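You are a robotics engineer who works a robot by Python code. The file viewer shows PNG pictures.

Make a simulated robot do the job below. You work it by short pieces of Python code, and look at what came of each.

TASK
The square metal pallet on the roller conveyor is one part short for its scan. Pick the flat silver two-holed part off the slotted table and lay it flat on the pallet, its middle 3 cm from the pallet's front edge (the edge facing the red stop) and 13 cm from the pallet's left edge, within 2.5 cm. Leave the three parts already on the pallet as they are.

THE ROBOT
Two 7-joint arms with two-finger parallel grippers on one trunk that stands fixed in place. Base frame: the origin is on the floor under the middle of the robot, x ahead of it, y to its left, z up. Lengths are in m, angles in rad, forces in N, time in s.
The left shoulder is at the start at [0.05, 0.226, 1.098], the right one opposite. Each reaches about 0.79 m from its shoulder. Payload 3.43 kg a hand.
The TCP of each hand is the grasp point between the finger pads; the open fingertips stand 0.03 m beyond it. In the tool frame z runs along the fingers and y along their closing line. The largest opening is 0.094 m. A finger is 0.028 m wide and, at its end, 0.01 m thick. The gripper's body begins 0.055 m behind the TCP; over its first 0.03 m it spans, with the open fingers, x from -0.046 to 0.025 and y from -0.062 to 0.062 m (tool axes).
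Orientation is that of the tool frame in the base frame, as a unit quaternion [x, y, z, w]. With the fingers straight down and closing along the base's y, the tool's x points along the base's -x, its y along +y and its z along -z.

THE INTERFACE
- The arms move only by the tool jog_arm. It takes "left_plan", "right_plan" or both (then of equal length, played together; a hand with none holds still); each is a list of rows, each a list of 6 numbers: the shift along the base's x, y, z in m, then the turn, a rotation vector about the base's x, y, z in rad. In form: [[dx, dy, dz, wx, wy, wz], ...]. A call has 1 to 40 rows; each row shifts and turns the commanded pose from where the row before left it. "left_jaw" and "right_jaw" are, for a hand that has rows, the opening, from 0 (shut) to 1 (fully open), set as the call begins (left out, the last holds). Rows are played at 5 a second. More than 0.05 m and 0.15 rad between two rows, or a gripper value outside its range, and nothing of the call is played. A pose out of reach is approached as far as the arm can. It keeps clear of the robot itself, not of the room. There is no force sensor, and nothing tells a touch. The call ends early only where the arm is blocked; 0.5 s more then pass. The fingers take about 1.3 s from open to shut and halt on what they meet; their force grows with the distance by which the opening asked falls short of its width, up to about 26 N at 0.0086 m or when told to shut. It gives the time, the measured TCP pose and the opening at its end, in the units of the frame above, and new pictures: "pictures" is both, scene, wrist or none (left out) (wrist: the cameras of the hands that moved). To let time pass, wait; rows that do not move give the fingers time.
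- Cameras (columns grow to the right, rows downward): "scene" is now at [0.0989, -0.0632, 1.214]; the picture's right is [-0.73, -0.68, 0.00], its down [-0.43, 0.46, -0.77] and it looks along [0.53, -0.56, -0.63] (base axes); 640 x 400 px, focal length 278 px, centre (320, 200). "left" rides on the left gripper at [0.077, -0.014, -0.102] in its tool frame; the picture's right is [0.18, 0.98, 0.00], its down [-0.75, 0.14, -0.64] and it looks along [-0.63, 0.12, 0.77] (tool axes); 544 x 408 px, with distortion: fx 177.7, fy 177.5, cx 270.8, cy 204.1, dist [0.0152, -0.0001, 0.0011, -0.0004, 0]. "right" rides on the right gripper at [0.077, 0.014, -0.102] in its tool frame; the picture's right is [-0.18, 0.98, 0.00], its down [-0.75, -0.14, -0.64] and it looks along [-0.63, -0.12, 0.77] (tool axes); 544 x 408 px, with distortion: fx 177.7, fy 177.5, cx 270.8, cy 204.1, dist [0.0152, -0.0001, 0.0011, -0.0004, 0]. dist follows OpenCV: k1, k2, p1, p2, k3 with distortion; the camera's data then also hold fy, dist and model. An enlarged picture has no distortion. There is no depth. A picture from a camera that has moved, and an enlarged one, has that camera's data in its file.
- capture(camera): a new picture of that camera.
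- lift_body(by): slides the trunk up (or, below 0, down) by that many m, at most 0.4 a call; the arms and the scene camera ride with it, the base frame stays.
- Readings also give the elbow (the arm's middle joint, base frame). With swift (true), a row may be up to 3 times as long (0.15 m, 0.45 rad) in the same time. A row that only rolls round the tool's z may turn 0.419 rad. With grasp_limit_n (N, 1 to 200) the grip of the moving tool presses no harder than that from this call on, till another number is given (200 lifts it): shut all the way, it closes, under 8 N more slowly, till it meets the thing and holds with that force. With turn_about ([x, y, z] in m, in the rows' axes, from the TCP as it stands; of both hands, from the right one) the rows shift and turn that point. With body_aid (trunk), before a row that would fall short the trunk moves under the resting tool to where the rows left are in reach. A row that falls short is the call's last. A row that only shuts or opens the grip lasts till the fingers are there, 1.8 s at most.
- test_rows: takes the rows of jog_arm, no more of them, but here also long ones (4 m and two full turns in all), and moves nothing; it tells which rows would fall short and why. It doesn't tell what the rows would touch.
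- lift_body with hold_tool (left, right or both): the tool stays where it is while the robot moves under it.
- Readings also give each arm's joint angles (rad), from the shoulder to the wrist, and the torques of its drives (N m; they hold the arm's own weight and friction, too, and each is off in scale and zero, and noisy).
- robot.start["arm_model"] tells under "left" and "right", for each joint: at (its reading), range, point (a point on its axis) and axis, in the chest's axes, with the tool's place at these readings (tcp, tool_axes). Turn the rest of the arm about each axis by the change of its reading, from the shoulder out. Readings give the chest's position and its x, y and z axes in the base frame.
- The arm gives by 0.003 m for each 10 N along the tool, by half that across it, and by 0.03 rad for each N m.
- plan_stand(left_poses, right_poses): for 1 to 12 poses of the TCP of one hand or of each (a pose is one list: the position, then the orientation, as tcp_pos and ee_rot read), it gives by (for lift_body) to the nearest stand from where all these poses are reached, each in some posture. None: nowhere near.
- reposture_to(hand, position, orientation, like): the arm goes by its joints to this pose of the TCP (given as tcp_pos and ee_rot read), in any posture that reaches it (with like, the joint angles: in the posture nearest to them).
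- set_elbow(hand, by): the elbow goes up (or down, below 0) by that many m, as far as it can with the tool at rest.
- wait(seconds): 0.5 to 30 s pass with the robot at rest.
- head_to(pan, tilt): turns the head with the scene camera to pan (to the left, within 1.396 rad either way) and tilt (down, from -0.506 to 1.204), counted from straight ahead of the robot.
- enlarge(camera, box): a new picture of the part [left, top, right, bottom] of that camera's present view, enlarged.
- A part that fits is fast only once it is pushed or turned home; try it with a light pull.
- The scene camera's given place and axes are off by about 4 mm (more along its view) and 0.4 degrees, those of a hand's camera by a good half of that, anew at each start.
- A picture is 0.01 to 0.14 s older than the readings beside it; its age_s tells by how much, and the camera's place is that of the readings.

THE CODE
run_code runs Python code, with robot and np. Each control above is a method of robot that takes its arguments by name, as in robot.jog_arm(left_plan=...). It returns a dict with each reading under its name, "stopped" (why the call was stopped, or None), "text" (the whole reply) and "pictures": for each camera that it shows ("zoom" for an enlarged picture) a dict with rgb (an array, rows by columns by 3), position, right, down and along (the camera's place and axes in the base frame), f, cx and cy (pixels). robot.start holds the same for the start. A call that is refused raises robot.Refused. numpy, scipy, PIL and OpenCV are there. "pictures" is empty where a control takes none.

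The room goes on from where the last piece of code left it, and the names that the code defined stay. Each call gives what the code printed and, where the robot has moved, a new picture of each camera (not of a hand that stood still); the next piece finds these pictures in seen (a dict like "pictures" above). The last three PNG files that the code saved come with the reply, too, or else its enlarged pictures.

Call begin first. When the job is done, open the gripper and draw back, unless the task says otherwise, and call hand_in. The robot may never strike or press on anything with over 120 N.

Request:
begin()

```text
The code runs in /workdir/runs/start0.
t: 0.0
left_tcp_pos: [0.3448, -0.0397, 1.1579]
left_ee_rot: [0.0, 1.0, 0.0, 0.0]
left_gripper_width: 0.0939
left_joint angles: [2.016, 0.084, -1.25, 1.484, -1.129, 1.934, -1.587]
left_joint torques: [12.35, 2.47, 5.38, -2.53, 0.03, 0.1, 0.03]
left_elbow: [0.3225, 0.2292, 1.2344]
right_tcp_pos: [0.2991, -0.3417, 1.0896]
right_ee_rot: [0.0, 1.0, 0.0, 0.0]
right_gripper_width: 0.0941
right_joint angles: [0.086, 1.981, 0.365, 2.11, -0.983, 1.716, -2.499]
right_joint torques: [4.68, 8.17, 4.76, -3.69, 0.04, -0.05, -0.03]
right_elbow: [0.0604, -0.502, 1.2276]
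trunk travel left (down, up): [-0.125, 0.142]
chest position: [-0.0006, -0.0002, 1.0971]
chest axes: [[1.0, 0.0, 0.0], [0.0, 1.0, 0.0], [0.0, 0.0, 1.0]]
head pan, tilt: [-0.82, 0.688]
at 0 s; pictures: scene, right, left
```

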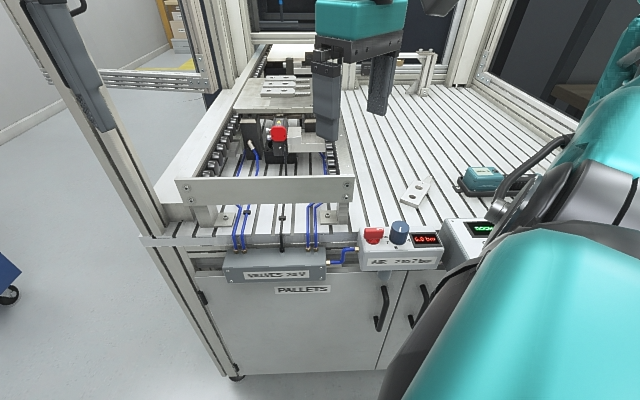

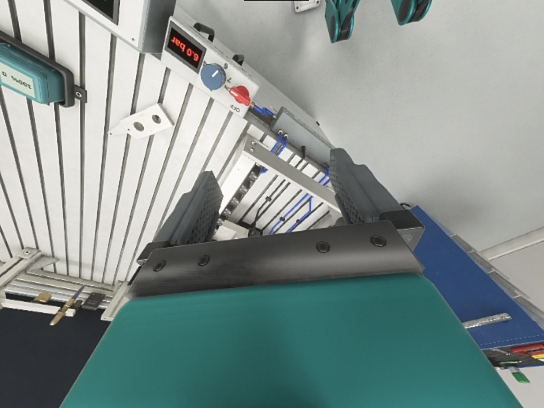

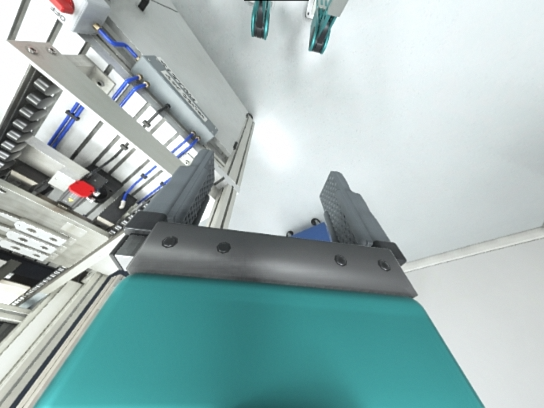

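```python
import numpy as np, cv2
from PIL import Image
s=robot.start
print(s.keys())
for k,v in s['pictures'].items():
    print(k,{a:(b if a!='rgb' else b.shape) for a,b in v.items()})
print(s['arm_model'])
z1=robot.enlarge(camera='scene',box=[200,40,380,160])
z2=robot.enlarge(camera='scene',box=[360,140,500,230])
z3=robot.enlarge(camera='right',box=[90,80,210,170])
for z in (z1,z2,z3):
    print({a:(b if a!='rgb' else b.shape) for a,b in z['pictures']['zoom'].items()})
```

```text
dict_keys(['stopped', 'text', 't', 'left_tcp_pos', 'left_ee_rot', 'left_gripper_width', 'left_joint angles', 'left_joint torques', 'left_elbow', 'right_tcp_pos', 'right_ee_rot', 'right_gripper_width', 'right_joint angles', 'right_joint torques', 'right_elbow', 'trunk travel left (down, up)', 'chest position', 'chest axes', 'head pan, tilt', 'pictures', 'arm_model'])
scene {'position': array([ 0.0989, -0.0632,  1.214 ]), 'right': array([-0.7308, -0.6826,  0.    ]), 'down': array([-0.4333,  0.464 , -0.7726]), 'along': array([ 0.5274, -0.5647, -0.6349]), 'f': 278.0, 'cx': 320.0, 'cy': 200.0, 'age_s': 0.031, 'rgb': (400, 640, 3)}
right {'position': array([ 0.2223, -0.3264,  1.1918]), 'right': array([ 1.852e-01,  9.827e-01, -4.000e-04]), 'down': array([ 0.753 , -0.1417,  0.6425]), 'along': array([ 0.6313, -0.1193, -0.7662]), 'f': 177.7, 'cx': 270.8, 'cy': 204.1, 'fy': 177.5, 'dist': array([ 0.0152, -0.0001,  0.0011, -0.0004,  0.    ]), 'model': 'radial', 'age_s': 0.028, 'rgb': (408, 544, 3)}
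left {'position': array([ 0.2693, -0.0543,  1.2581]), 'right': array([-1.851e-01,  9.827e-01,  6.000e-04]), 'down': array([0.7539, 0.1417, 0.6414]), 'along': array([ 0.6303,  0.1191, -0.7671]), 'f': 177.7, 'cx': 270.8, 'cy': 204.1, 'fy': 177.5, 'dist': array([ 0.0152, -0.0001,  0.0011, -0.0004,  0.    ]), 'model': 'radial', 'age_s': 0.041, 'rgb': (408, 544, 3)}
{'left': {'at': [2.01638, 0.0843, -1.25035, 1.48301, -1.12888, 1.93365, -1.5872], 'range': [[-1.15192, 2.96706], [-0.40143, 2.56563], [-2.56563, 2.56563], [0.03491, 2.51327], [-2.86234, 2.86234], [-2.00713, 2.00713], [-3.00197, 3.00197]], 'point': [[0.05, 0.1612, 0.0], [0.05, 0.2256, 0.0], [0.132, 0.2333, 0.0391], [0.3219, 0.2323, 0.1368], [0.3414, 0.1477, 0.1782], [0.3445, -0.0392, 0.2492], [0.3445, -0.0392, 0.1942]], 'axis': [[0.0, -1.0, 0.0], [-0.4309, 0.0, 0.9024], [-0.8992, -0.0843, -0.4294], [0.4329, -0.3139, -0.845], [-0.0154, 0.9347, -0.3551], [0.9999, 0.0165, -0.0001], [0.0001, 0.0001, 1.0]], 'slides': [False, False, False, False, False, False, False], 'tcp': [0.3445, -0.0392, 0.0592], 'tool_axes': [[-1.0, -0.0001, 0.0001], [-0.0001, 1.0, -0.0001], [-0.0001, -0.0001, -1.0]]}, 'right': {'at': [0.08517, 1.98095, 0.3639, 2.10923, -0.98314, 1.71496, -2.50018], 'range': [[-1.15192, 2.96706], [-0.40143, 2.56563], [-2.56563, 2.56563], [0.03491, 2.51327], [-2.86234, 2.86234], [-2.00713, 2.00713], [-3.00197, 3.00197]], 'point': [[0.05, -0.1612, 0.0], [0.05, -0.2256, 0.0], [0.0469, -0.3092, 0.0362], [0.0578, -0.5014, 0.1288], [0.141, -0.46, 0.1533], [0.2996, -0.3416, 0.182], [0.2996, -0.3416, 0.127]], 'axis': [[0.0, -1.0, 0.0], [-0.9964, 0.0, -0.085], [-0.0339, -0.9171, 0.3973], [-0.4276, 0.3726, 0.8236], [0.7929, 0.5921, 0.1437], [-0.5984, 0.8012, 0.0], [0.0, 0.0, -1.0]], 'slides': [False, False, False, False, False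, False, False], 'tcp': [0.2996, -0.3416, -0.008], 'tool_axes': [[-1.0, 0.0, 0.0], [0.0, 1.0, 0.0], [0.0, 0.0, -1.0]]}}
{'position': array([ 0.0989, -0.0632,  1.214 ]), 'right': array([-0.7308, -0.6826,  0.    ]), 'down': array([-0.4333,  0.464 , -0.7726]), 'along': array([ 0.5274, -0.5647, -0.6349]), 'f': 926.5, 'cx': 420.0, 'cy': 533.3, 'age_s': 0.031, 'rgb': (400, 640, 3)}
{'position': array([ 0.0989, -0.0632,  1.214 ]), 'right': array([-0.7308, -0.6826,  0.    ]), 'down': array([-0.4333,  0.464 , -0.7726]), 'along': array([ 0.5274, -0.5647, -0.6349]), 'f': 1235.4, 'cx': -168.9, 'cy': 266.7, 'age_s': 0.031, 'rgb': (400, 640, 3)}
{'position': array([ 0.2223, -0.3264,  1.1918]), 'right': array([ 1.852e-01,  9.827e-01, -4.000e-04]), 'down': array([ 0.753 , -0.1417,  0.6425]), 'along': array([ 0.6313, -0.1193, -0.7662]), 'f': 812.1, 'cx': 815.9, 'cy': 563.9, 'age_s': 0.028, 'rgb': (410, 544, 3)}
at 0 s; pictures: 002_zoom.png, 003_zoom.png, 004_zoom.png
```

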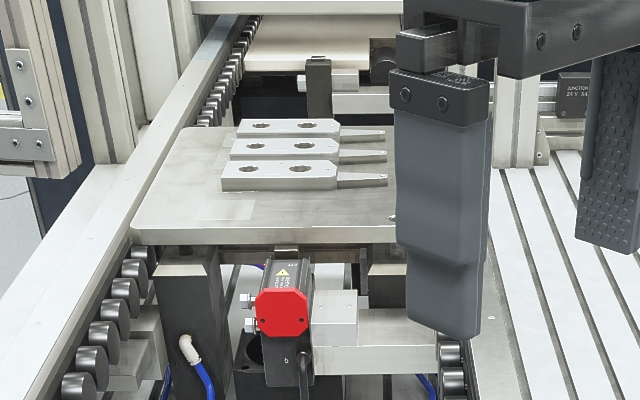

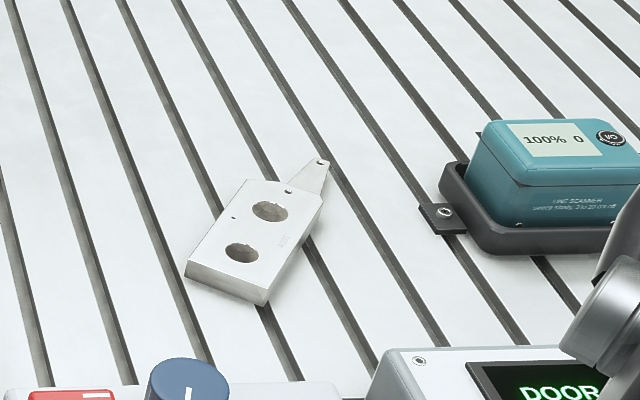

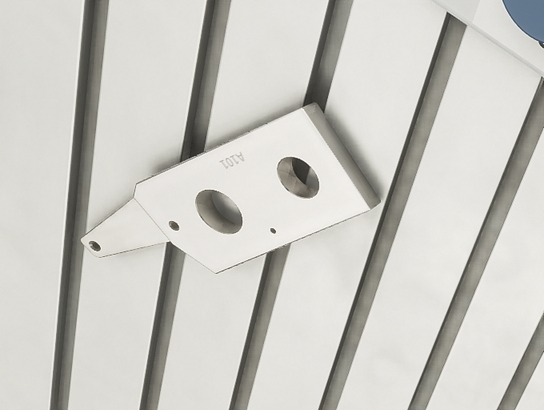

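```python
from scipy.spatial.transform import Rotation as R
def ray(c,u,v):
    if 'dist' in c and c.get('dist') is not None:
        K=np.array([[c['f'],0,c['cx']],[0,c.get('fy',c['f']),c['cy']],[0,0,1]])
        p=cv2.undistortPoints(np.array([[[u,v]]],float),K,np.array(c['dist']))[0,0]
    else:
        p=np.array([(u-c['cx'])/c['f'],(v-c['cy'])/c['f']])
    d=c['right']*p[0]+c['down']*p[1]+c['along']
    return np.array(c['position']),d/np.linalg.norm(d)
def tri(*obs):
    A=np.zeros((3,3));b=np.zeros(3);rs=[]
    for c,u,v in obs:
        o,d=ray(c,u,v);M=np.eye(3)-np.outer(d,d);A+=M;b+=M@o;rs.append((o,M))
    p=np.linalg.solve(A,b)
    return p,[round(float(np.linalg.norm(M@(p-o))),4) for o,M in rs]
def onz(c,u,v,z):
    o,d=ray(c,u,v);return o+d*(z-o[2])/d[2]
def proj(c,p):
    q=np.array(p)-c['position'];x=np.array([q@c['right'],q@c['down'],q@c['along']])
    if 'dist' in c:
        K=np.array([[c['f'],0,c['cx']],[0,c.get('fy',c['f']),c['cy']],[0,0,1]])
        return cv2.projectPoints(x.reshape(1,1,3),np.zeros(3),np.zeros(3),K,np.array(c['dist']))[0].ravel()
    return np.array([c['f']*x[0]/x[2]+c['cx'],c['f']*x[1]/x[2]+c['cy']])
np.set_printoptions(precision=4,suppress=True)
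Z1,Z2,Z3=[z['pictures']['zoom'] for z in (z1,z2,z3)]
for n,a,b in [('h1',(269,210),(219,212)),('h2',(241,252),(297,177)),('tiph',(320,162),(95,246)),('sm',(288,191),(174,226)),('cornerA',(187,260),(369,208)),('cornerB',(267,290),(302,108)),('cornerC',(248,179),(216,273))]:
    print(n,tri((Z2,*a),(Z3,*b)))
z4=robot.enlarge(camera='left',box=[0,150,140,290])
z5=robot.enlarge(camera='scene',box=[100,0,500,250])
```

```text
h1 (array([ 0.2826, -0.5964,  0.8289]), [0.0019, 0.0019])
h2 (array([ 0.2763, -0.5561,  0.8279]), [0.0019, 0.0019])
tiph (array([ 0.2861, -0.664 ,  0.8236]), [0.0018, 0.0018])
sm (array([ 0.2842, -0.6204,  0.8277]), [0.0016, 0.0016])
cornerA (array([ 0.2937, -0.5343,  0.8259]), [0.002, 0.002])
cornerB (array([ 0.2535, -0.5401,  0.8263]), [0.0018, 0.0018])
cornerC (array([ 0.3058, -0.6168,  0.8268]), [0.0013, 0.0013])
at 0 s; pictures: 005_zoom.png, 006_zoom.png
```

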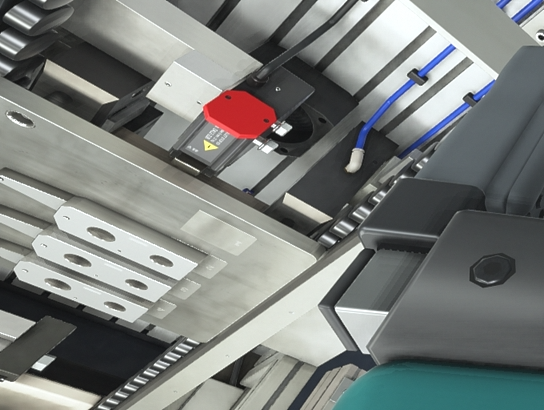

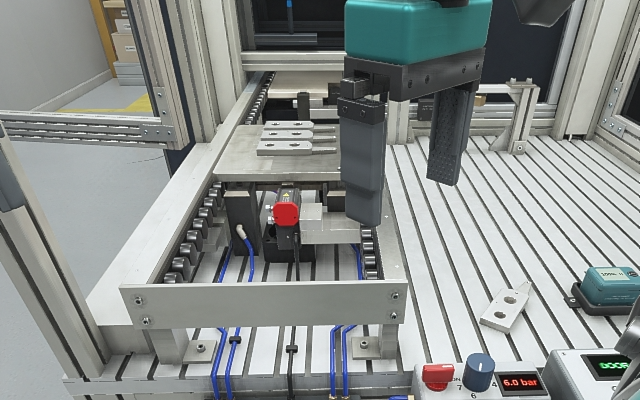

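```python
Z4=z4['pictures']['zoom']
for n,a,b in [('p1h2',(248,168),(161,261)),('p1h1',(300,168),(101,234)),('p2h2',(255,145),(137,284)),('p2h1',(303,145),(77,260)),('p3h2',(260,125),(115,306)),('p3h1',(306,125),(57,284)),('FL',(131,227),(322,246)),('hole',(392,218),(19,119))]:
    print(n,tri((Z1,*a),(Z4,*b)))
```

```text
p1h2 (array([ 0.7309, -0.532 ,  0.9621]), [0.0023, 0.0023])
p1h1 (array([ 0.7019, -0.5628,  0.9613]), [0.0023, 0.0023])
p2h2 (array([ 0.7714, -0.572 ,  0.9628]), [0.0027, 0.0027])
p2h1 (array([ 0.7407, -0.6007,  0.9634]), [0.002, 0.002])
p3h2 (array([ 0.8133, -0.6122,  0.9632]), [0.0025, 0.0025])
p3h1 (array([ 0.7838, -0.6423,  0.9631]), [0.002, 0.002])
FL (array([ 0.6785, -0.3845,  0.9665]), [0.0052, 0.0052])
hole (array([ 0.5832, -0.5504,  0.955 ]), [0.0008, 0.0008])
at 0 s; pictures: none, as the robot has not moved
```

```python
def save(c,name):
    Image.fromarray(c['rgb']).save(name)
a=robot.head_to(pan=-0.82,tilt=0.0); save(a['pictures']['scene'],'a.png')
b=robot.head_to(pan=-1.3,tilt=0.4); save(b['pictures']['scene'],'b.png')
c=robot.head_to(pan=-0.82,tilt=0.55)
```

```text
at 4 s; pictures: scene, a.png, b.png
```

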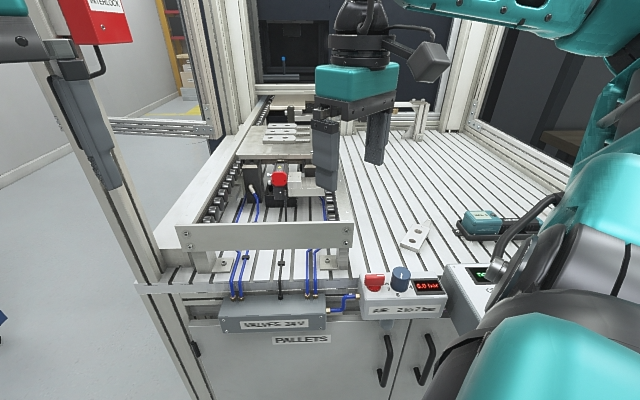

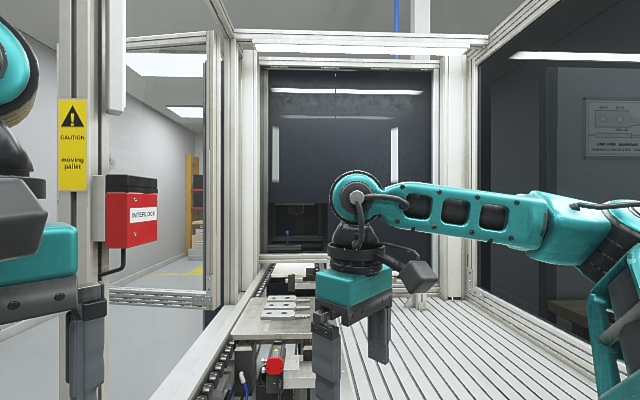

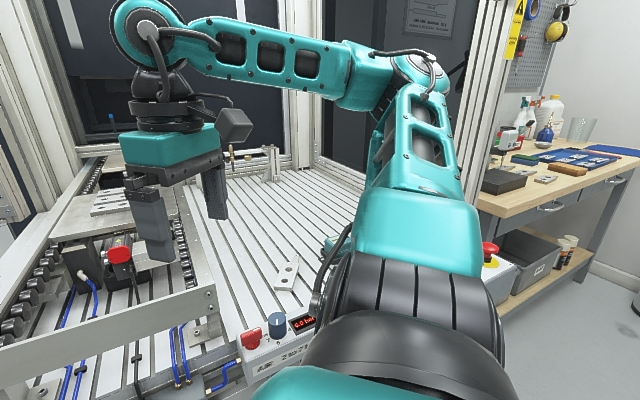

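```python
B=b['pictures']['scene']
d=robot.head_to(pan=-1.3,tilt=0.0); D=d['pictures']['scene']
z=robot.enlarge(camera='scene',box=[340,70,470,180]); save(z['pictures']['zoom'],'a.png'); save(D,'b.png')
c=robot.head_to(pan=-0.82,tilt=0.6)
```

```text
at 7 s; pictures: scene, a.png, b.png
```

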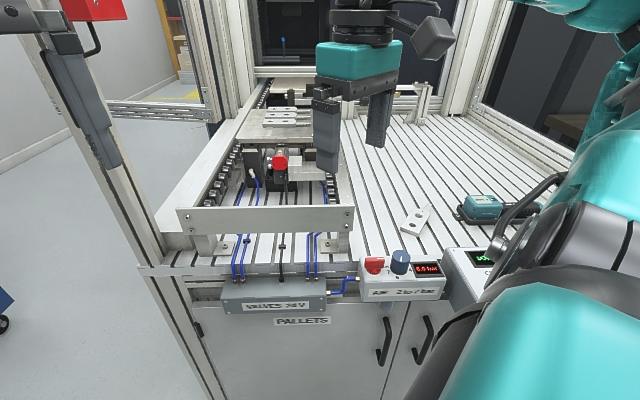

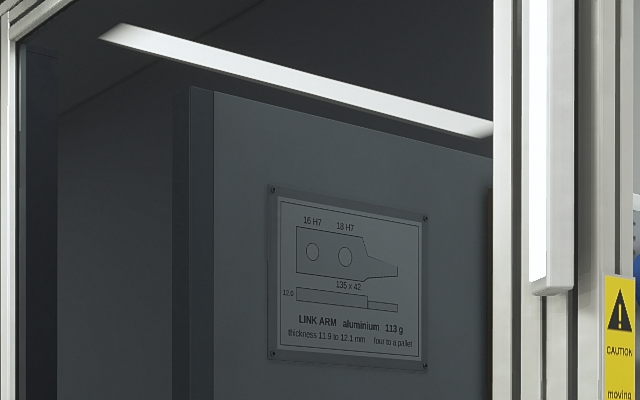

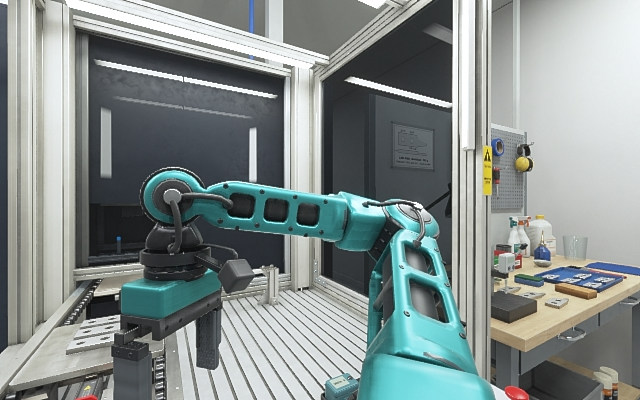

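```python
st=c
def yawq(deg):  # fingers down, closing line (tool y) at base angle deg
    return R.from_euler('z',deg-90,degrees=True)*R.from_quat([0,1,0,0])
cmd={'p':np.array(st['right_tcp_pos']),'R':R.from_quat(st['right_ee_rot'])}
def rows_to(p,Rt=None,step=0.025,astep=0.1,frm=None):
    p0,R0=(cmd['p'],cmd['R']) if frm is None else frm
    Rt=R0 if Rt is None else Rt
    dp=np.array(p)-p0; w=(Rt*R0.inv()).as_rotvec()
    n=int(max(1,np.ceil(np.linalg.norm(dp)/step),np.ceil(np.linalg.norm(w)/astep)))
    return [list(map(float,np.r_[dp/n,w/n]))]*n
def show(r):
    print('stopped',r['stopped'],'t',r['t'])
    print('tcp',r['right_tcp_pos'],'rot',r['right_ee_rot'],'w',r['right_gripper_width'])
    M=R.from_quat(r['right_ee_rot']).as_matrix();print('close ang',np.degrees(np.arctan2(M[1,1],M[0,1])).round(2),'z axis',M[:,2])
    print('q',r['right_joint angles'],'tau',r['right_joint torques'],'elbow',r['right_elbow'],'chest',r['chest position'])
def go(p,Rt=None,step=0.025,astep=0.1,**kw):
    global st
    rows=rows_to(p,Rt,step,astep)
    r=robot.jog_arm(right_plan=rows,**kw)
    cmd['p']=np.array(p,float); cmd['R']=cmd['R'] if Rt is None else Rt
    if r['stopped']:
        print(r['text']); cmd['p']=np.array(r['right_tcp_pos']); cmd['R']=R.from_quat(r['right_ee_rot'])
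    st=r; show(r); return r
rows=rows_to([0.28,-0.59,1.03],yawq(5))
print(robot.test_rows(right_plan=rows)['text'])
print(robot.test_rows(right_plan=rows+[[0,0,-0.185,0,0,0],[0,0,0.22,0,0,0],[0.33,0.09,0,0,0,-0.86],[0,0,-0.085,0,0,0]])['text'])
```

```text
every row is in reach
right hand would fall short: row 18, 19 (row 18: joint 1, 2 at its end (1 is at the shoulder); short by 0.062 m and 0.157 rad; no clear posture reaches the last pose from here; it does with the tool turned by [0.0, -0.524, 0.0] rad about the base axes; with body_aid the robot looks for a place from which the rows are in reach)
at 7 s; pictures: scene
```

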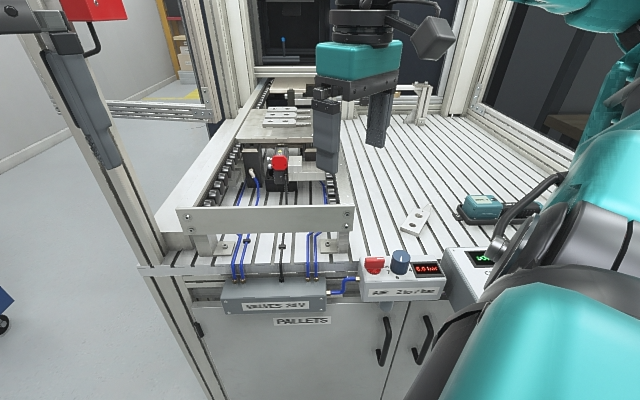

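```python
rows=rows_to([0.50,-0.50,1.10],yawq(45))
print(robot.test_rows(right_plan=rows)['text'])
r=go([0.50,-0.50,1.10],yawq(45),pictures='both')
```

```text
every row is in reach
stopped None t 9.5
tcp [0.5006, -0.4998, 1.0981] rot [0.382, 0.924, 0.002, 0.001] w 0.0941
close ang 45.08 z axis [ 0.0034  0.0029 -1.    ]
q [-0.735, 2.395, 0.452, 0.855, -0.841, 1.637, -2.562] tau [11.25, 6.33, 3.5, -4.16, -0.01, -0.06, 0.04] elbow [0.2153, -0.4257, 1.2563] chest [-0.0007, -0.0002, 1.0971]
at 9 s; pictures: scene, right
```

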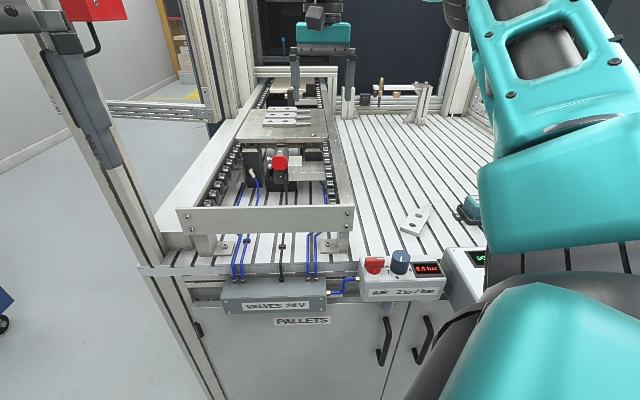

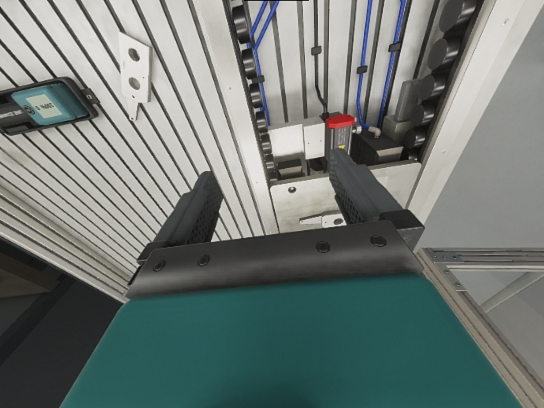

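```python
S1=robot.enlarge(camera='scene',box=[225,90,345,165])['pictures']['zoom']
W1=robot.enlarge(camera='right',box=[255,110,435,245])['pictures']['zoom']
W1b=robot.enlarge(camera='right',box=[70,20,210,125])['pictures']['zoom']
```

```text
at 9 s; pictures: 021_zoom.png, 022_zoom.png, 023_zoom.png
```

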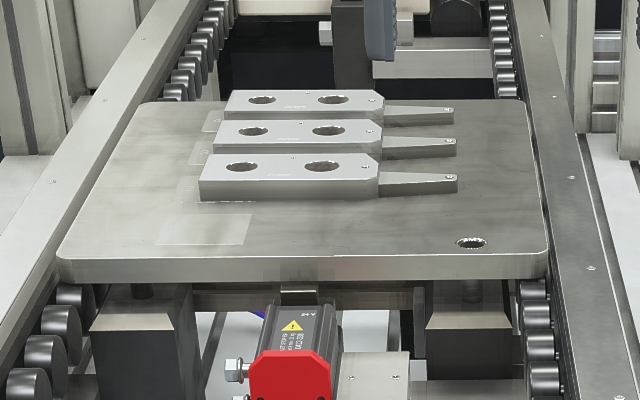

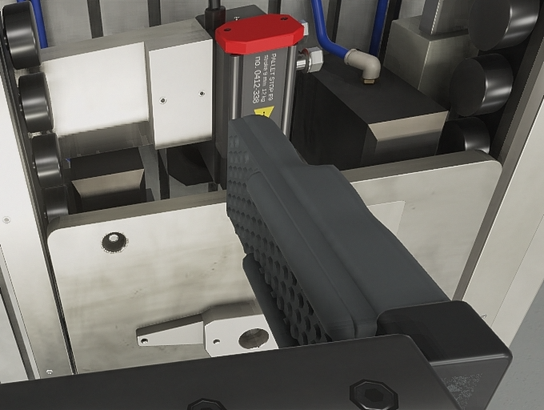

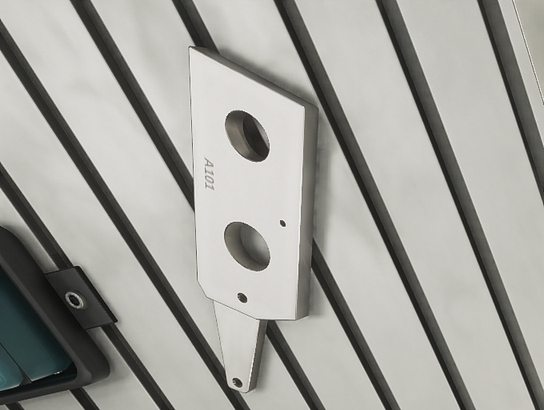

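```python
print('hole',tri((S1,471,243),(W1,114,242)),tri((S1,471,243),(W1,114,242),(Z4,19,119)), tri((W1,114,242),(Z4,19,119)))
print('p1h1',tri((S1,322,166),(W1,253,339)),tri((W1,253,339),(Z4,101,234)))
print('p1sm',tri((S1,365,168),(W1,217,342)))
print('p1tip',tri((S1,449,177),(W1,144,341)))
print('FL',tri((S1,53,259),(W1,503,160)))
print('FR',tri((S1,550,252),(W1,45,229)))
print('part h1',tri((Z3,219,212),(W1b,247,246)),tri((Z2,269,210),(W1b,247,246)))
print('part h2',tri((Z3,297,177),(W1b,247,135)),tri((Z2,241,252),(W1b,247,135)))
print('part tip',tri((Z3,95,246),(W1b,237,383)),tri((Z2,320,162),(W1b,237,383)))
for z in (0.945,0.95,0.955):
    print(z,'scene',[onz(S1,*p,z)[:2] for p in [(53,259),(550,252),(140,102),(524,99)]])
    print(z,'wrist',[onz(W1,*p,z)[:2] for p in [(503,160),(45,229)]])
```

```text
hole (array([ 0.5856, -0.5585,  0.9527]), [0.0003, 0.0003]) (array([ 0.5876, -0.5594,  0.9504]), [0.0015, 0.0011, 0.0019]) (array([ 0.5891, -0.5609,  0.9476]), [0.0011, 0.0011])
p1h1 (array([ 0.6976, -0.5614,  0.9643]), [0.0005, 0.0005]) (array([ 0.7056, -0.5657,  0.9567]), [0.0005, 0.0005])
p1sm (array([ 0.6815, -0.5767,  0.9633]), [0.0001, 0.0001])
p1tip (array([ 0.6459, -0.604 ,  0.96  ]), [0.0003, 0.0003])
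FL (array([ 0.7171, -0.4086,  0.9518]), [0.0009, 0.0009])
FR (array([ 0.5477, -0.5727,  0.9541]), [0.0004, 0.0004])
part h1 (array([ 0.2823, -0.6027,  0.8214]), [0.0004, 0.0004]) (array([ 0.2852, -0.5998,  0.8261]), [0.0006, 0.0006])
part h2 (array([ 0.2758, -0.5607,  0.8214]), [0.0005, 0.0005]) (array([ 0.2787, -0.5583,  0.8258]), [0.0006, 0.0006])
part tip (array([ 0.2858, -0.6714,  0.8166]), [0.0002, 0.0002]) (array([ 0.2885, -0.6678,  0.8209]), [0.0008, 0.0008])
0.945 scene [array([ 0.7346, -0.4175]), array([ 0.5628, -0.5904]), array([ 0.9212, -0.6011]), array([ 0.7473, -0.7725])]
0.945 wrist [array([ 0.7231, -0.4084]), array([ 0.5514, -0.5775])]
0.95 scene [array([ 0.7231, -0.4111]), array([ 0.5544, -0.5809]), array([ 0.9064, -0.5914]), array([ 0.7356, -0.7597])]
0.95 wrist [array([ 0.7179, -0.4089]), array([ 0.5495, -0.5747])]
0.955 scene [array([ 0.7117, -0.4048]), array([ 0.5461, -0.5715]), array([ 0.8915, -0.5818]), array([ 0.7239, -0.7469])]
0.955 wrist [array([ 0.7126, -0.4094]), array([ 0.5477, -0.572 ])]
at 9 s; pictures: none, as the robot has not moved
```

```python
from scipy.optimize import least_squares
am=robot.start['arm_model']['right']
Q0=np.array(am['at']);PT=np.array(am['point']);AX=np.array(am['axis']);AX/=np.linalg.norm(AX,axis=1)[:,None];RG=np.array(am['range'])
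T0=np.array(am['tcp']);R0=np.array(am['tool_axes']).T
def fk(q,ch=1.0971,full=False):
    Rm=np.eye(3);t=np.zeros(3);pts=[]
    for i in range(7):
        pts.append(Rm@PT[i]+t+[0,0,ch])
        Ri=R.from_rotvec(AX[i]*(q[i]-Q0[i])).as_matrix()
        t=t+Rm@(PT[i]-Ri@PT[i]);Rm=Rm@Ri
    p=Rm@T0+t+[0,0,ch]
    return (p,Rm@R0,pts) if full else (p,Rm@R0)
print(fk(st['right_joint angles'])[0],st['right_tcp_pos'])
for q4 in (0.035,0.1,0.2,0.3,0.4,0.5):
    q=Q0.copy();q[3]=q4;p,_,pts=fk(q,full=True);print(q4,np.linalg.norm(pts[5]-pts[1]))
def pose(contact,phi,beta,alpha=0,depth=0.025):
    # phi: closing-line yaw; beta: wrist leans to the part's tip side; alpha: fingers lean along closing line
    Ry=yawq(phi); y=Ry.apply([0,1,0]); x=Ry.apply([1,0,0])
    Rb=R.from_rotvec(-y*np.radians(beta))
    if (Rb*Ry).apply([0,0,1])@x*np.sign(beta or 1)<0: Rb=Rb.inv()
    Ra=R.from_rotvec(x*np.radians(alpha))
    if (Ra*Ry).apply([0,0,1])@y*np.sign(alpha or 1)<0: Ra=Ra.inv()
    Rt=Ra*Rb*Ry
    return np.array(contact)-Rt.apply([0,0,depth]),Rt
def ik(p,Rt,q0,ch=None):
    def f(x):
        pp,RR=fk(x[:7],x[7] if ch is None else ch)
        return np.r_[pp-p,0.2*(R.from_matrix(RR)*Rt.inv()).as_rotvec(),1e-4*(x[:7]-q0),1e-4*(x[7]-1.097)]
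    lo=np.r_[RG[:,0]+0.03,0.98];hi=np.r_[RG[:,1]-0.03,1.235]
    s=least_squares(f,np.clip(np.r_[q0,1.1],lo+1e-3,hi-1e-3),bounds=(lo,hi))
    return s.x,np.linalg.norm(s.fun[:6])
q0=np.array(st['right_joint angles'])
for beta in (20,30,40,45,50):
    p,Rt=pose([0.281,-0.598,0.818],5,beta)
    x,e=ik(p,Rt,np.array([-0.3,2.0,0.3,1.0,-0.9,1.7,-1.5]));print('pick',beta,round(e,4),x.round(2),fk(x[:7],x[7],True)[2][3])
FL=np.array([0.720,-0.4088]);U=np.array([-0.713,-0.701]);V=np.array([0.701,-0.713])
for beta in (30,40,45,55):
  for gam in (0,-10,-15,-20,-25):
    c2=FL+0.13*U+0.022*V
    p,Rt=pose([*c2,0.953],-45.5+gam,beta)
    x,e=ik(p,Rt,q0);print('place',beta,gam,round(e,4),x.round(2))
```

```text
[ 0.5006 -0.4992  1.0981] [0.5006, -0.4998, 1.0981]
0.035 0.5984393770573831
0.1 0.5990832980263294
0.2 0.5988387458652866
0.3 0.5970978117186321
0.4 0.5938648505564286
0.5 0.5891479497851854
pick 20 0.0 [-0.54  1.48  0.15  1.14 -1.19  1.39 -2.22  1.16] [ 0.0538 -0.5283  1.1287]
pick 30 0.0 [-0.45  1.51  0.23  1.01 -1.09  1.69 -2.26  1.09] [ 0.062  -0.5292  1.0655]
pick 40 0.0 [-0.5   1.69  0.26  0.81 -0.83  1.97 -2.31  0.98] [ 0.0868 -0.5266  1.0072]
pick 45 0.0 [-0.83  1.8   0.23  0.66 -0.51  1.98 -2.47  0.99] [ 0.1178 -0.5204  1.0266]
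pick 50 0.0061 [-1.12  1.93 -0.05  0.56 -0.02  1.98 -2.68  1.02] [ 0.1549 -0.5101  1.0467]
place 30 0 0.0342 [-1.12  2.52  0.    0.44  0.26  1.28 -1.4   1.05]
place 30 -10 0.0213 [-1.12  2.53  0.    0.44  0.24  1.24 -1.24  1.05]
place 30 -15 0.0151 [-1.12  2.53  0.    0.44  0.22  1.21 -1.15  1.05]
place 30 -20 0.0092 [-1.12  2.54  0.02  0.45  0.19  1.19 -1.06  1.05]
place 30 -25 0.0037 [-1.12  2.54  0.05  0.45  0.12  1.17 -0.96  1.05]
place 40 0 0.0299 [-1.12  2.47 -0.    0.43  0.42  1.3  -1.47  1.03]
place 40 -10 0.013 [-1.12  2.48 -0.    0.43  0.4   1.24 -1.32  1.03]
place 40 -15 0.0049 [-1.12  2.48  0.    0.43  0.39  1.21 -1.24  1.03]
place 40 -20 0.0 [-1.11  2.37  0.51  0.49 -0.2   1.14 -1.03  1.02]
place 40 -25 0.0 [-1.01  2.37  0.5   0.58 -0.31  1.09 -0.88  1.  ]
place 45 0 0.0283 [-1.12  2.45 -0.    0.42  0.51  1.31 -1.5   1.02]
place 45 -10 0.0096 [-1.12  2.46 -0.    0.42  0.49  1.25 -1.36  1.02]
place 45 -15 0.0006 [-1.12  2.46  0.    0.43  0.47  1.21 -1.29  1.02]
place 45 -20 0.0 [-1.06  2.3   0.55  0.62 -0.22  1.04 -1.05  1.02]
place 45 -25 0.0 [-0.93  2.32  0.47  0.67 -0.26  1.01 -0.9   0.98]
place 55 0 0.026 [-1.12  2.41 -0.    0.41  0.67  1.34 -1.55  1.  ]
place 55 -10 0.0042 [-1.12  2.42 -0.    0.41  0.66  1.26 -1.44  1.  ]
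place 55 -15 0.0 [-1.12  2.22  0.66  0.61 -0.08  1.04 -1.25  1.01]
place 55 -20 0.0 [-0.98  2.2   0.55  0.77 -0.11  0.91 -1.15  1.  ]
place 55 -25 0.0 [-0.93  2.18  0.44  0.93 -0.07  0.71 -1.14  1.03]
at 9 s; pictures: none, as the robot has not moved
```

```python
print('dock screw',tri((Z2,444,212),(W1b,75,298)))
W0=robot.start['pictures']['right']; W1f=r['pictures']['right']; S0=robot.start['pictures']['scene']
for nm,uv in [('scanner top FL',(522,181)),('scanner top BL',(487,124))]:
    print(nm,[onz(Z2,*uv,z) for z in (0.85,0.86,0.87)])
print('dock corners',[onz(Z2,*uv,0.83) for uv in [(445,166),(492,235)]])
cur=(cmd['p'],cmd['R'])
def chain(poses,frm):
    rows=[]
    for p,Rt in poses:
        rows.append([*map(float,np.array(p)-frm[0]),*map(float,(Rt*frm[1].inv()).as_rotvec())]);frm=(np.array(p),Rt)
    return rows
for beta,gam in ((35,-20),(40,-20),(40,-15),(45,-17)):
    pk=pose([0.281,-0.598,0.818],5,beta); pl=pose([*(FL+0.13*U+0.02*V),0.953],-45.5+gam,beta)
    ps=[(np.array([0.30,-0.58,1.05]),yawq(5)),(pk[0]+[0,0,0.12],pk[1]),pk,(pk[0]+[0,0,0.2],pk[1]),(pl[0]+[0,0,0.05],pl[1]),pl]
    print(beta,gam,robot.test_rows(right_plan=chain(ps,cur))['text'])
    print('  stand pick',robot.plan_stand(right_poses=[[*pk[0],*pk[1].as_quat()]])['text'])
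    print('  stand place',robot.plan_stand(right_poses=[[*pl[0],*pl[1].as_quat()]])['text'])
for ch in (0.98,1.02,1.06,1.1,1.14):
    pk=pose([0.281,-0.598,0.818],5,40)
    x,e=ik(*pk,np.array([-0.5,1.7,0.3,0.8,-0.9,1.9,-2.3]),ch=ch);print(ch,round(e,4),x[:7].round(2),fk(x[:7],ch,True)[2][3])
```

```text
dock screw (array([ 0.2194, -0.6704,  0.8199]), [0.0007, 0.0007])
scanner top FL [array([ 0.192, -0.676,  0.85 ]), array([ 0.1895, -0.6592,  0.86  ]), array([ 0.1869, -0.6423,  0.87  ])]
scanner top BL [array([ 0.2253, -0.7174,  0.85  ]), array([ 0.2218, -0.6994,  0.86  ]), array([ 0.2183, -0.6815,  0.87  ])]
dock corners [array([ 0.2329, -0.6955,  0.83  ]), array([ 0.191 , -0.6512,  0.83  ])]
35 -20 right hand would fall short: row 6 (row 6: joint 1 at its end (1 is at the shoulder); short by 0.02 m and 0.0 rad; another posture of the arm reaches the last pose; with body_aid the robot looks for a place from which the rows are in reach)
  stand pick by: -0.1
  stand place by: None
40 -20 right hand would fall short: row 3 (row 3: joint 1 at its end (1 is at the shoulder); short by 0.006 m and 0.0 rad; another posture of the arm reaches the last pose; with body_aid the robot looks for a place from which the rows are in reach)
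  stand pick by: -0.1
  stand place by: None
40 -15 right hand would fall short: row 3, 6 (row 3: joint 1 at its end (1 is at the shoulder); short by 0.006 m and 0.0 rad; another posture of the arm reaches the last pose; with body_aid the robot looks for a place from which the rows are in reach)
  stand pick by: -0.1
  stand place by: None
45 -17 right hand would fall short: row 3, 4, 5 (row 3: joint 1 at its end (1 is at the shoulder); short by 0.047 m and 0.0 rad; another posture of the arm reaches the last pose; with body_aid the robot looks for a place from which the rows are in reach)
  stand pick by: None
  stand place by: None
0.98 0.0 [-0.52  1.68  0.3   0.81 -0.84  1.98 -2.3 ] [ 0.0863 -0.5269  1.0052]
1.02 0.0 [-0.72  1.7   0.3   0.8  -0.73  1.87 -2.39] [ 0.0946 -0.526   1.0419]
1.06 0.0 [-1.    1.75  0.34  0.76 -0.56  1.77 -2.5 ] [ 0.1118 -0.5233  1.0769]
1.1 0.005 [-1.12  1.89  0.    0.75 -0.16  1.63 -2.68] [ 0.1444 -0.5142  1.1232]
1.14 0.0 [ 0.45  1.18 -0.24  0.55 -1.54  1.96 -2.47] [ 0.1189 -0.5053  1.0412]
at 9 s; pictures: scene
```

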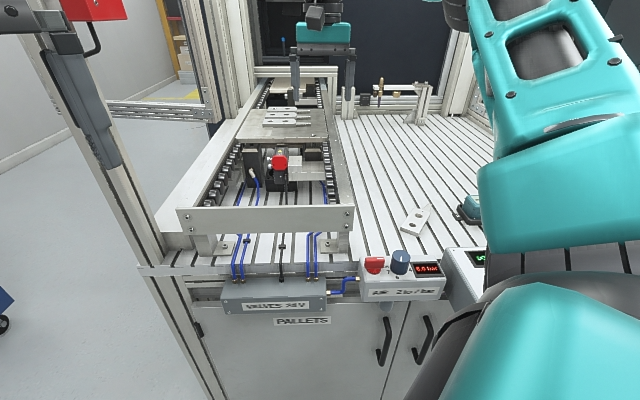

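```python
r=go([0.30,-0.59,1.08],yawq(5))
r=go([0.283,-0.595,0.94],yawq(5),pictures='both')
W2=robot.enlarge(camera='right',box=[170,60,370,210])['pictures']['zoom']
```

```text
stopped None t 11.7
tcp [0.3005, -0.5887, 1.082] rot [0.676, 0.737, 0.002, 0.0] w 0.0941
close ang 4.94 z axis [ 0.0027  0.0029 -1.    ]
q [0.38, 2.004, -0.295, 1.452, -1.178, 1.724, -1.892] tau [3.38, 11.84, 5.89, -2.51, 0.13, 0.09, -0.03] elbow [0.0247, -0.5043, 1.2184] chest [-0.0005, -0.0002, 1.0971]
stopped None t 13.4
tcp [0.2848, -0.5947, 0.9405] rot [0.675, 0.737, 0.002, -0.001] w 0.0941
close ang 5.03 z axis [ 0.0012  0.0043 -1.    ]
q [0.564, 1.962, -0.822, 1.634, -1.244, 1.34, -1.89] tau [3.72, 11.22, 6.3, -2.18, 0.08, 0.08, -0.02] elbow [0.0077, -0.5107, 1.1897] chest [-0.0007, -0.0002, 1.0971]
at 13 s; pictures: scene, right, 039_zoom.png
```

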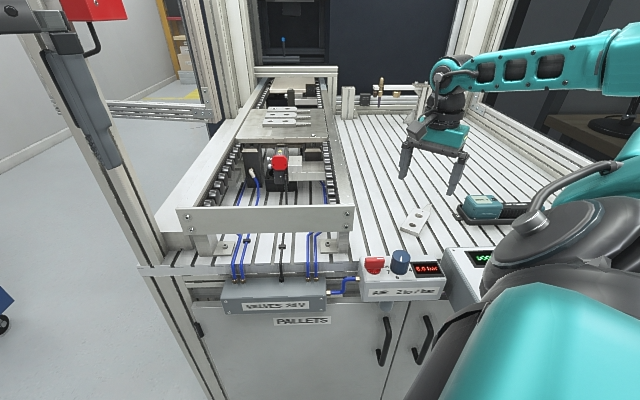

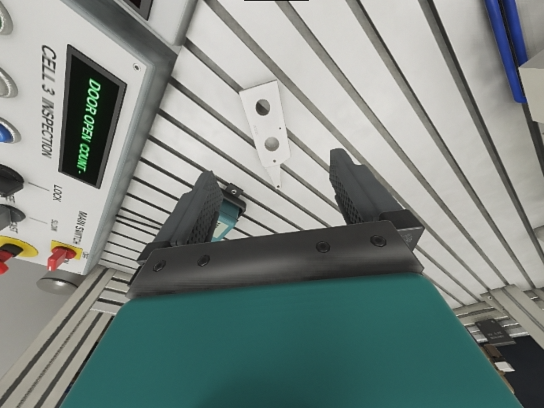

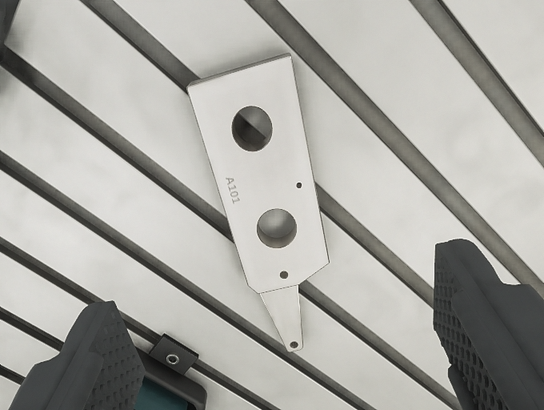

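```python
F={'h1':[(Z3,219,212),(W1b,247,246),(W2,276.5,228)],
'h2':[(Z3,297,177),(W1b,247,135),(W2,252,128)],
'sm':[(Z3,174,226),(W1b,242,297),(W2,284,275)],
'sm2':[(Z3,273,231),(W1b,283,223),(W2,299,185)],
'tip':[(Z3,95,246),(W1b,237,383),(W2,294,345)],
'cA':[(Z3,369,208),(W1b,305,107),(W2,291,57)],
'cB':[(Z3,302,108),(W1b,189,47),(W2,188,87)],
'cC':[(Z3,216,273),(W1b,296,319),(W2,329,262)],
'cD':[(Z3,136,184),(W1b,197,282),(W2,248,285)]}
P={}
for k,v in F.items():
    P[k],e=tri(*v);print(k,P[k],e)
for z in (0.818,0.821,0.824,0.827):
    g=lambda k:onz(*F[k][2],z)
    print(z,'width',np.linalg.norm(g('cA')-g('cB')).round(4),'holes',np.linalg.norm(g('h1')-g('h2')).round(4),'len',np.linalg.norm((g('cA')+g('cB'))/2-onz(W2,295,350,z-0.004)).round(4),
      'dirs',[np.degrees(np.arctan2(*(g(a)-g(b))[1::-1])).round(1) for a,b in (('cC','cA'),('cD','cB'),('cA','cB'))],(g('cA')+g('cB'))/2)
```

```text
h1 [ 0.2826 -0.602   0.822 ] [0.0008, 0.0002, 0.0007]
h2 [ 0.2762 -0.5599  0.8224] [0.0011, 0.0003, 0.0009]
sm [ 0.2841 -0.6254  0.8221] [0.0006, 0.0002, 0.0005]
sm2 [ 0.2942 -0.5838  0.822 ] [0.0007, 0.0002, 0.0006]
tip [ 0.2861 -0.6709  0.8169] [0.0005, 0.0001, 0.0006]
cA [ 0.2937 -0.5374  0.8211] [0.001, 0.0002, 0.0008]
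cB [ 0.2531 -0.5435  0.8215] [0.0008, 0.0004, 0.0009]
cC [ 0.3064 -0.6212  0.8214] [0.0008, 0.0002, 0.0006]
cD [ 0.2657 -0.6302  0.8211] [0.0006, 0.0005, 0.001]
0.818 width 0.0417 holes 0.0433 len 0.1362 dirs [np.float64(-81.6), np.float64(-81.8), np.float64(8.2)] [ 0.2738 -0.5403  0.818 ]
0.821 width 0.0411 holes 0.0427 len 0.1344 dirs [np.float64(-81.6), np.float64(-81.8), np.float64(8.2)] [ 0.274 -0.54   0.821]
0.824 width 0.0406 holes 0.0421 len 0.1326 dirs [np.float64(-81.6), np.float64(-81.8), np.float64(8.2)] [ 0.2742 -0.5396  0.824 ]
0.827 width 0.04 holes 0.0416 len 0.1309 dirs [np.float64(-81.6), np.float64(-81.8), np.float64(8.2)] [ 0.2744 -0.5393  0.827 ]
at 13 s; pictures: none, as the robot has not moved
```

```python
E=np.array([0.2738,-0.5402]);ax=np.array([np.cos(np.radians(-81.7)),np.sin(np.radians(-81.7))])
G=E+0.057*ax
cmd['p']=np.array(st['right_tcp_pos'])*0+cmd['p']
r=go([G[0]-0.001,G[1],0.868],yawq(8.3),step=0.015,right_jaw=0.72,pictures='both')
W3=robot.enlarge(camera='right',box=[170,70,370,220])['pictures']['zoom']
S3=robot.enlarge(camera='scene',box=[370,160,490,245])['pictures']['zoom']
```

```text
stopped None t 14.8
tcp [0.2845, -0.5965, 0.8657] rot [0.654, 0.756, 0.002, -0.002] w 0.0682
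close ang 8.28 z axis [-0.0004  0.0056 -1.    ]
q [0.524, 1.88, -0.958, 1.627, -1.299, 1.159, -1.93] tau [3.7, 11.29, 6.06, -1.85, -0.01, 0.0, 0.04] elbow [0.0205, -0.5209, 1.1699] chest [-0.0006, -0.0002, 1.0971]
at 15 s; pictures: scene, right, 042_zoom.png, 043_zoom.png
```

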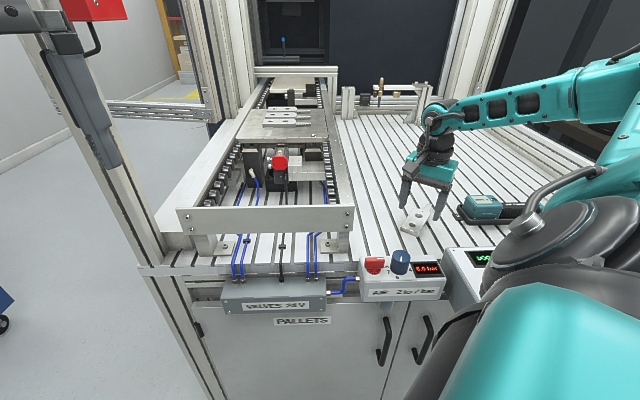

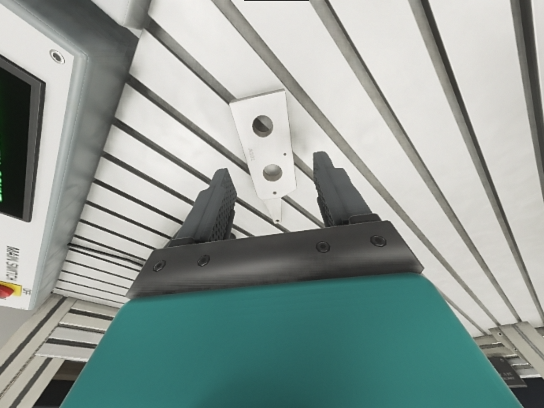

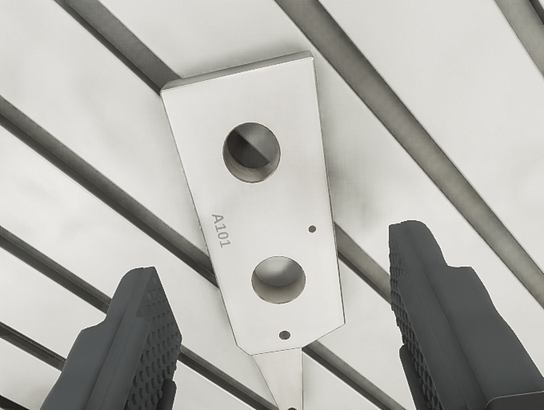

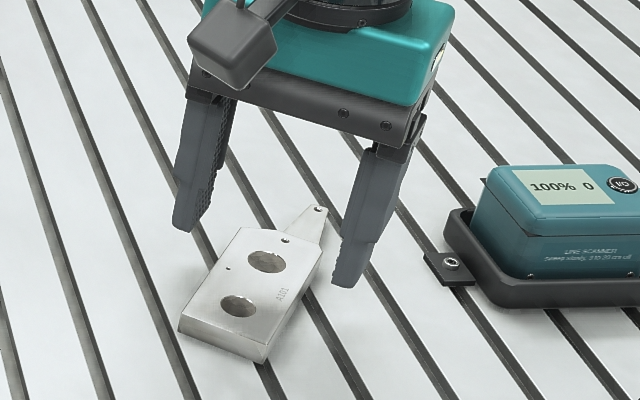

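```python
F3={'h1':(278,280),'h2':(251.5,152),'sm':(285,335),'sm2':(312,229),'cA':(313,56),'cB':(161,91),'cC':(344,324),'cD':(237,345)}
for k,v in F3.items():
    print(k,tri(*F[k],(W3,*v)), onz(W3,*v,0.821))
for z in (0.818,0.82,0.822,0.824):
    print(z,np.linalg.norm(onz(W3,*F3['cA'],z)-onz(W3,*F3['cB'],z)))
r=robot.wait(seconds=0.5);show(r)
r=robot.jog_arm(right_plan=[[0,0,0,0,0,0]]*2);show(r)
print(cmd['p'])
```

```text
h1 (array([ 0.2828, -0.602 ,  0.8224]), [0.0009, 0.0002, 0.0008, 0.0008]) [ 0.2834 -0.6035  0.821 ]
h2 (array([ 0.2765, -0.5599,  0.8225]), [0.0012, 0.0002, 0.0008, 0.0008]) [ 0.2772 -0.5607  0.821 ]
sm (array([ 0.2844, -0.6252,  0.8228]), [0.0009, 0.0003, 0.0005, 0.0009]) [ 0.2851 -0.6273  0.821 ]
sm2 (array([ 0.2944, -0.5839,  0.8223]), [0.0008, 0.0003, 0.0007, 0.0009]) [ 0.2951 -0.5853  0.821 ]
cA (array([ 0.294 , -0.5374,  0.8215]), [0.0013, 0.0002, 0.0005, 0.0009]) [ 0.295  -0.5376  0.821 ]
cB (array([ 0.2532, -0.5436,  0.8213]), [0.0009, 0.0003, 0.0009, 0.0006]) [ 0.2537 -0.5439  0.821 ]
cC (array([ 0.3066, -0.621 ,  0.8223]), [0.0009, 0.0005, 0.0007, 0.0011]) [ 0.3073 -0.6231  0.821 ]
cD (array([ 0.266 , -0.6302,  0.8216]), [0.0007, 0.0004, 0.0011, 0.0008]) [ 0.2665 -0.6312  0.821 ]
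0.818 0.04254485830649719
0.82 0.04198616023287282
0.822 0.04142746215924836
0.824 0.04086876408562401
stopped None t 15.3
tcp [0.2848, -0.5962, 0.866] rot [0.654, 0.756, 0.002, -0.001] w 0.0682
close ang 8.27 z axis [ 0.0011  0.0043 -1.    ]
q [0.525, 1.88, -0.958, 1.628, -1.3, 1.161, -1.93] tau [3.69, 11.77, 5.87, -2.23, 0.03, 0.02, -0.01] elbow [0.0205, -0.5209, 1.1699] chest [-0.0006, -0.0002, 1.0971]
stopped None t 15.7
tcp [0.2848, -0.5963, 0.8661] rot [0.654, 0.756, 0.002, -0.001] w 0.0682
close ang 8.27 z axis [ 0.0011  0.0043 -1.    ]
q [0.525, 1.881, -0.958, 1.627, -1.3, 1.161, -1.93] tau [3.63, 11.33, 5.76, -2.3, 0.04, 0.01, -0.02] elbow [0.0205, -0.5209, 1.1699] chest [-0.0006, -0.0002, 1.0971]
[ 0.281  -0.5966  0.868 ]
at 16 s; pictures: scene
```

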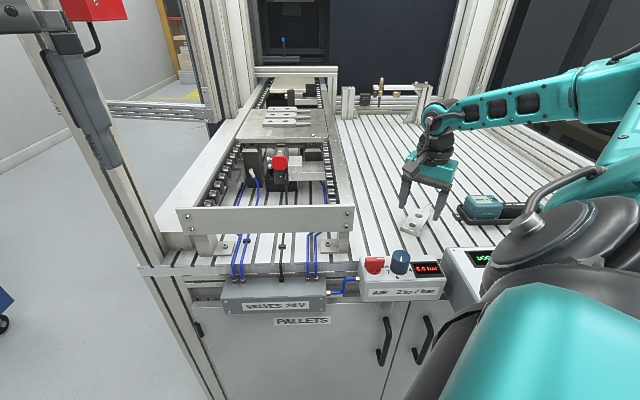

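```python
st=r
def gom(p,Rt=None,**kw):
    cmd['p']=np.array(st['right_tcp_pos'])
    return go(p,Rt,**kw)
r=gom([0.2826,-0.597,0.848],step=0.006)
r=gom([0.2826,-0.597,0.8428],step=0.004,pictures='both')
S3=robot.enlarge(camera='scene',box=[380,185,460,240])['pictures']['zoom']
```

```text
stopped None t 16.9
tcp [0.2798, -0.5977, 0.8494] rot [0.655, 0.756, 0.001, -0.001] w 0.0682
close ang 8.19 z axis [-0.0002  0.0028 -1.    ]
q [0.511, 1.859, -0.99, 1.614, -1.309, 1.115, -1.934] tau [3.37, 11.18, 5.67, -2.08, 0.04, -0.05, -0.01] elbow [0.0262, -0.5231, 1.1639] chest [-0.0006, -0.0002, 1.0971]
stopped None t 17.8
tcp [0.2836, -0.5959, 0.8412] rot [0.655, 0.756, 0.001, -0.001] w 0.0682
close ang 8.19 z axis [-0.0002  0.0028 -1.    ]
q [0.504, 1.84, -0.988, 1.604, -1.321, 1.108, -1.929] tau [3.65, 11.24, 6.11, -1.84, 0.04, 0.03, 0.07] elbow [0.0287, -0.5249, 1.1589] chest [-0.0006, -0.0002, 1.0971]
at 18 s; pictures: scene, right, 050_zoom.png
```

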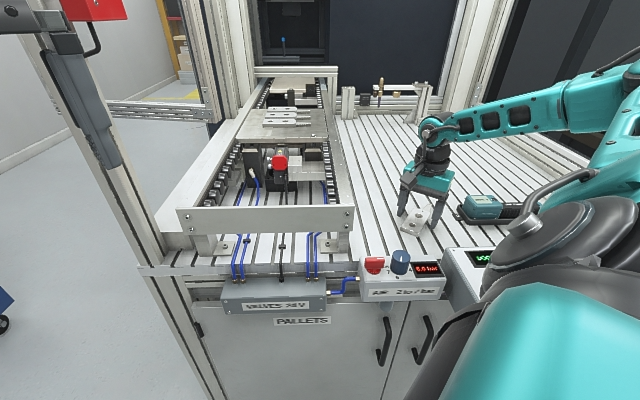

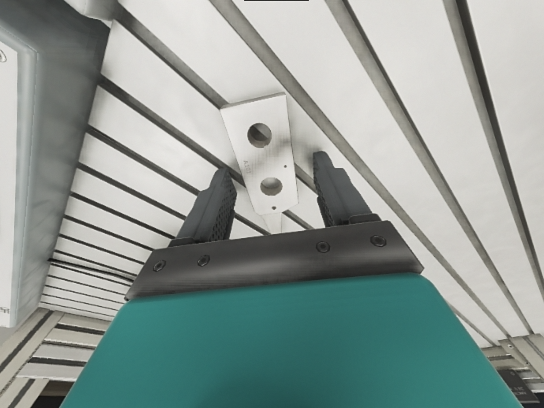

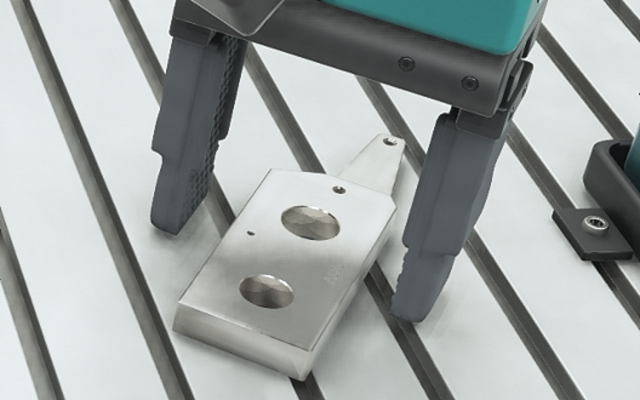

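```python
r=robot.jog_arm(right_plan=[[0,0,0,0,0,0]],right_jaw=0.0,grasp_limit_n=20);st=r;show(r)
z_grasp=st['right_tcp_pos'][2]
def rel(d,w=(0,0,0),n=None,**kw):
    global st
    d=np.array(d,float);w=np.array(w,float)
    n=n or int(max(1,np.ceil(np.linalg.norm(d)/0.008),np.ceil(np.linalg.norm(w)/0.06)))
    r=robot.jog_arm(right_plan=[list(map(float,np.r_[d/n,w/n]))]*n,**kw)
    cmd['p']=cmd['p']+d;cmd['R']=R.from_rotvec(w)*cmd['R']
    if r['stopped']: print(r['text'])
    st=r;show(r);return r
r=rel([0,0,0.02],pictures='both')
S3=robot.enlarge(camera='scene',box=[380,175,460,240])['pictures']['zoom']
```

```text
stopped None t 19.2
tcp [0.2837, -0.5958, 0.8411] rot [0.655, 0.756, 0.001, -0.001] w 0.0418
close ang 8.19 z axis [-0.0002  0.0028 -1.    ]
q [0.504, 1.838, -0.988, 1.604, -1.321, 1.11, -1.929] tau [3.59, 10.81, 6.21, -2.39, -0.01, 0.14, 0.0] elbow [0.0287, -0.5249, 1.1589] chest [-0.0006, -0.0002, 1.0971]
stopped None t 20.2
tcp [0.2846, -0.5961, 0.863] rot [0.655, 0.756, 0.002, -0.002] w 0.0418
close ang 8.19 z axis [-0.0004  0.0056 -1.    ]
q [0.517, 1.871, -0.956, 1.621, -1.304, 1.154, -1.929] tau [4.66, 12.15, 5.99, -2.12, 0.11, 0.04, -0.03] elbow [0.0246, -0.522, 1.1696] chest [-0.0005, -0.0003, 1.0971]
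at 20 s; pictures: scene, right, 054_zoom.png
```

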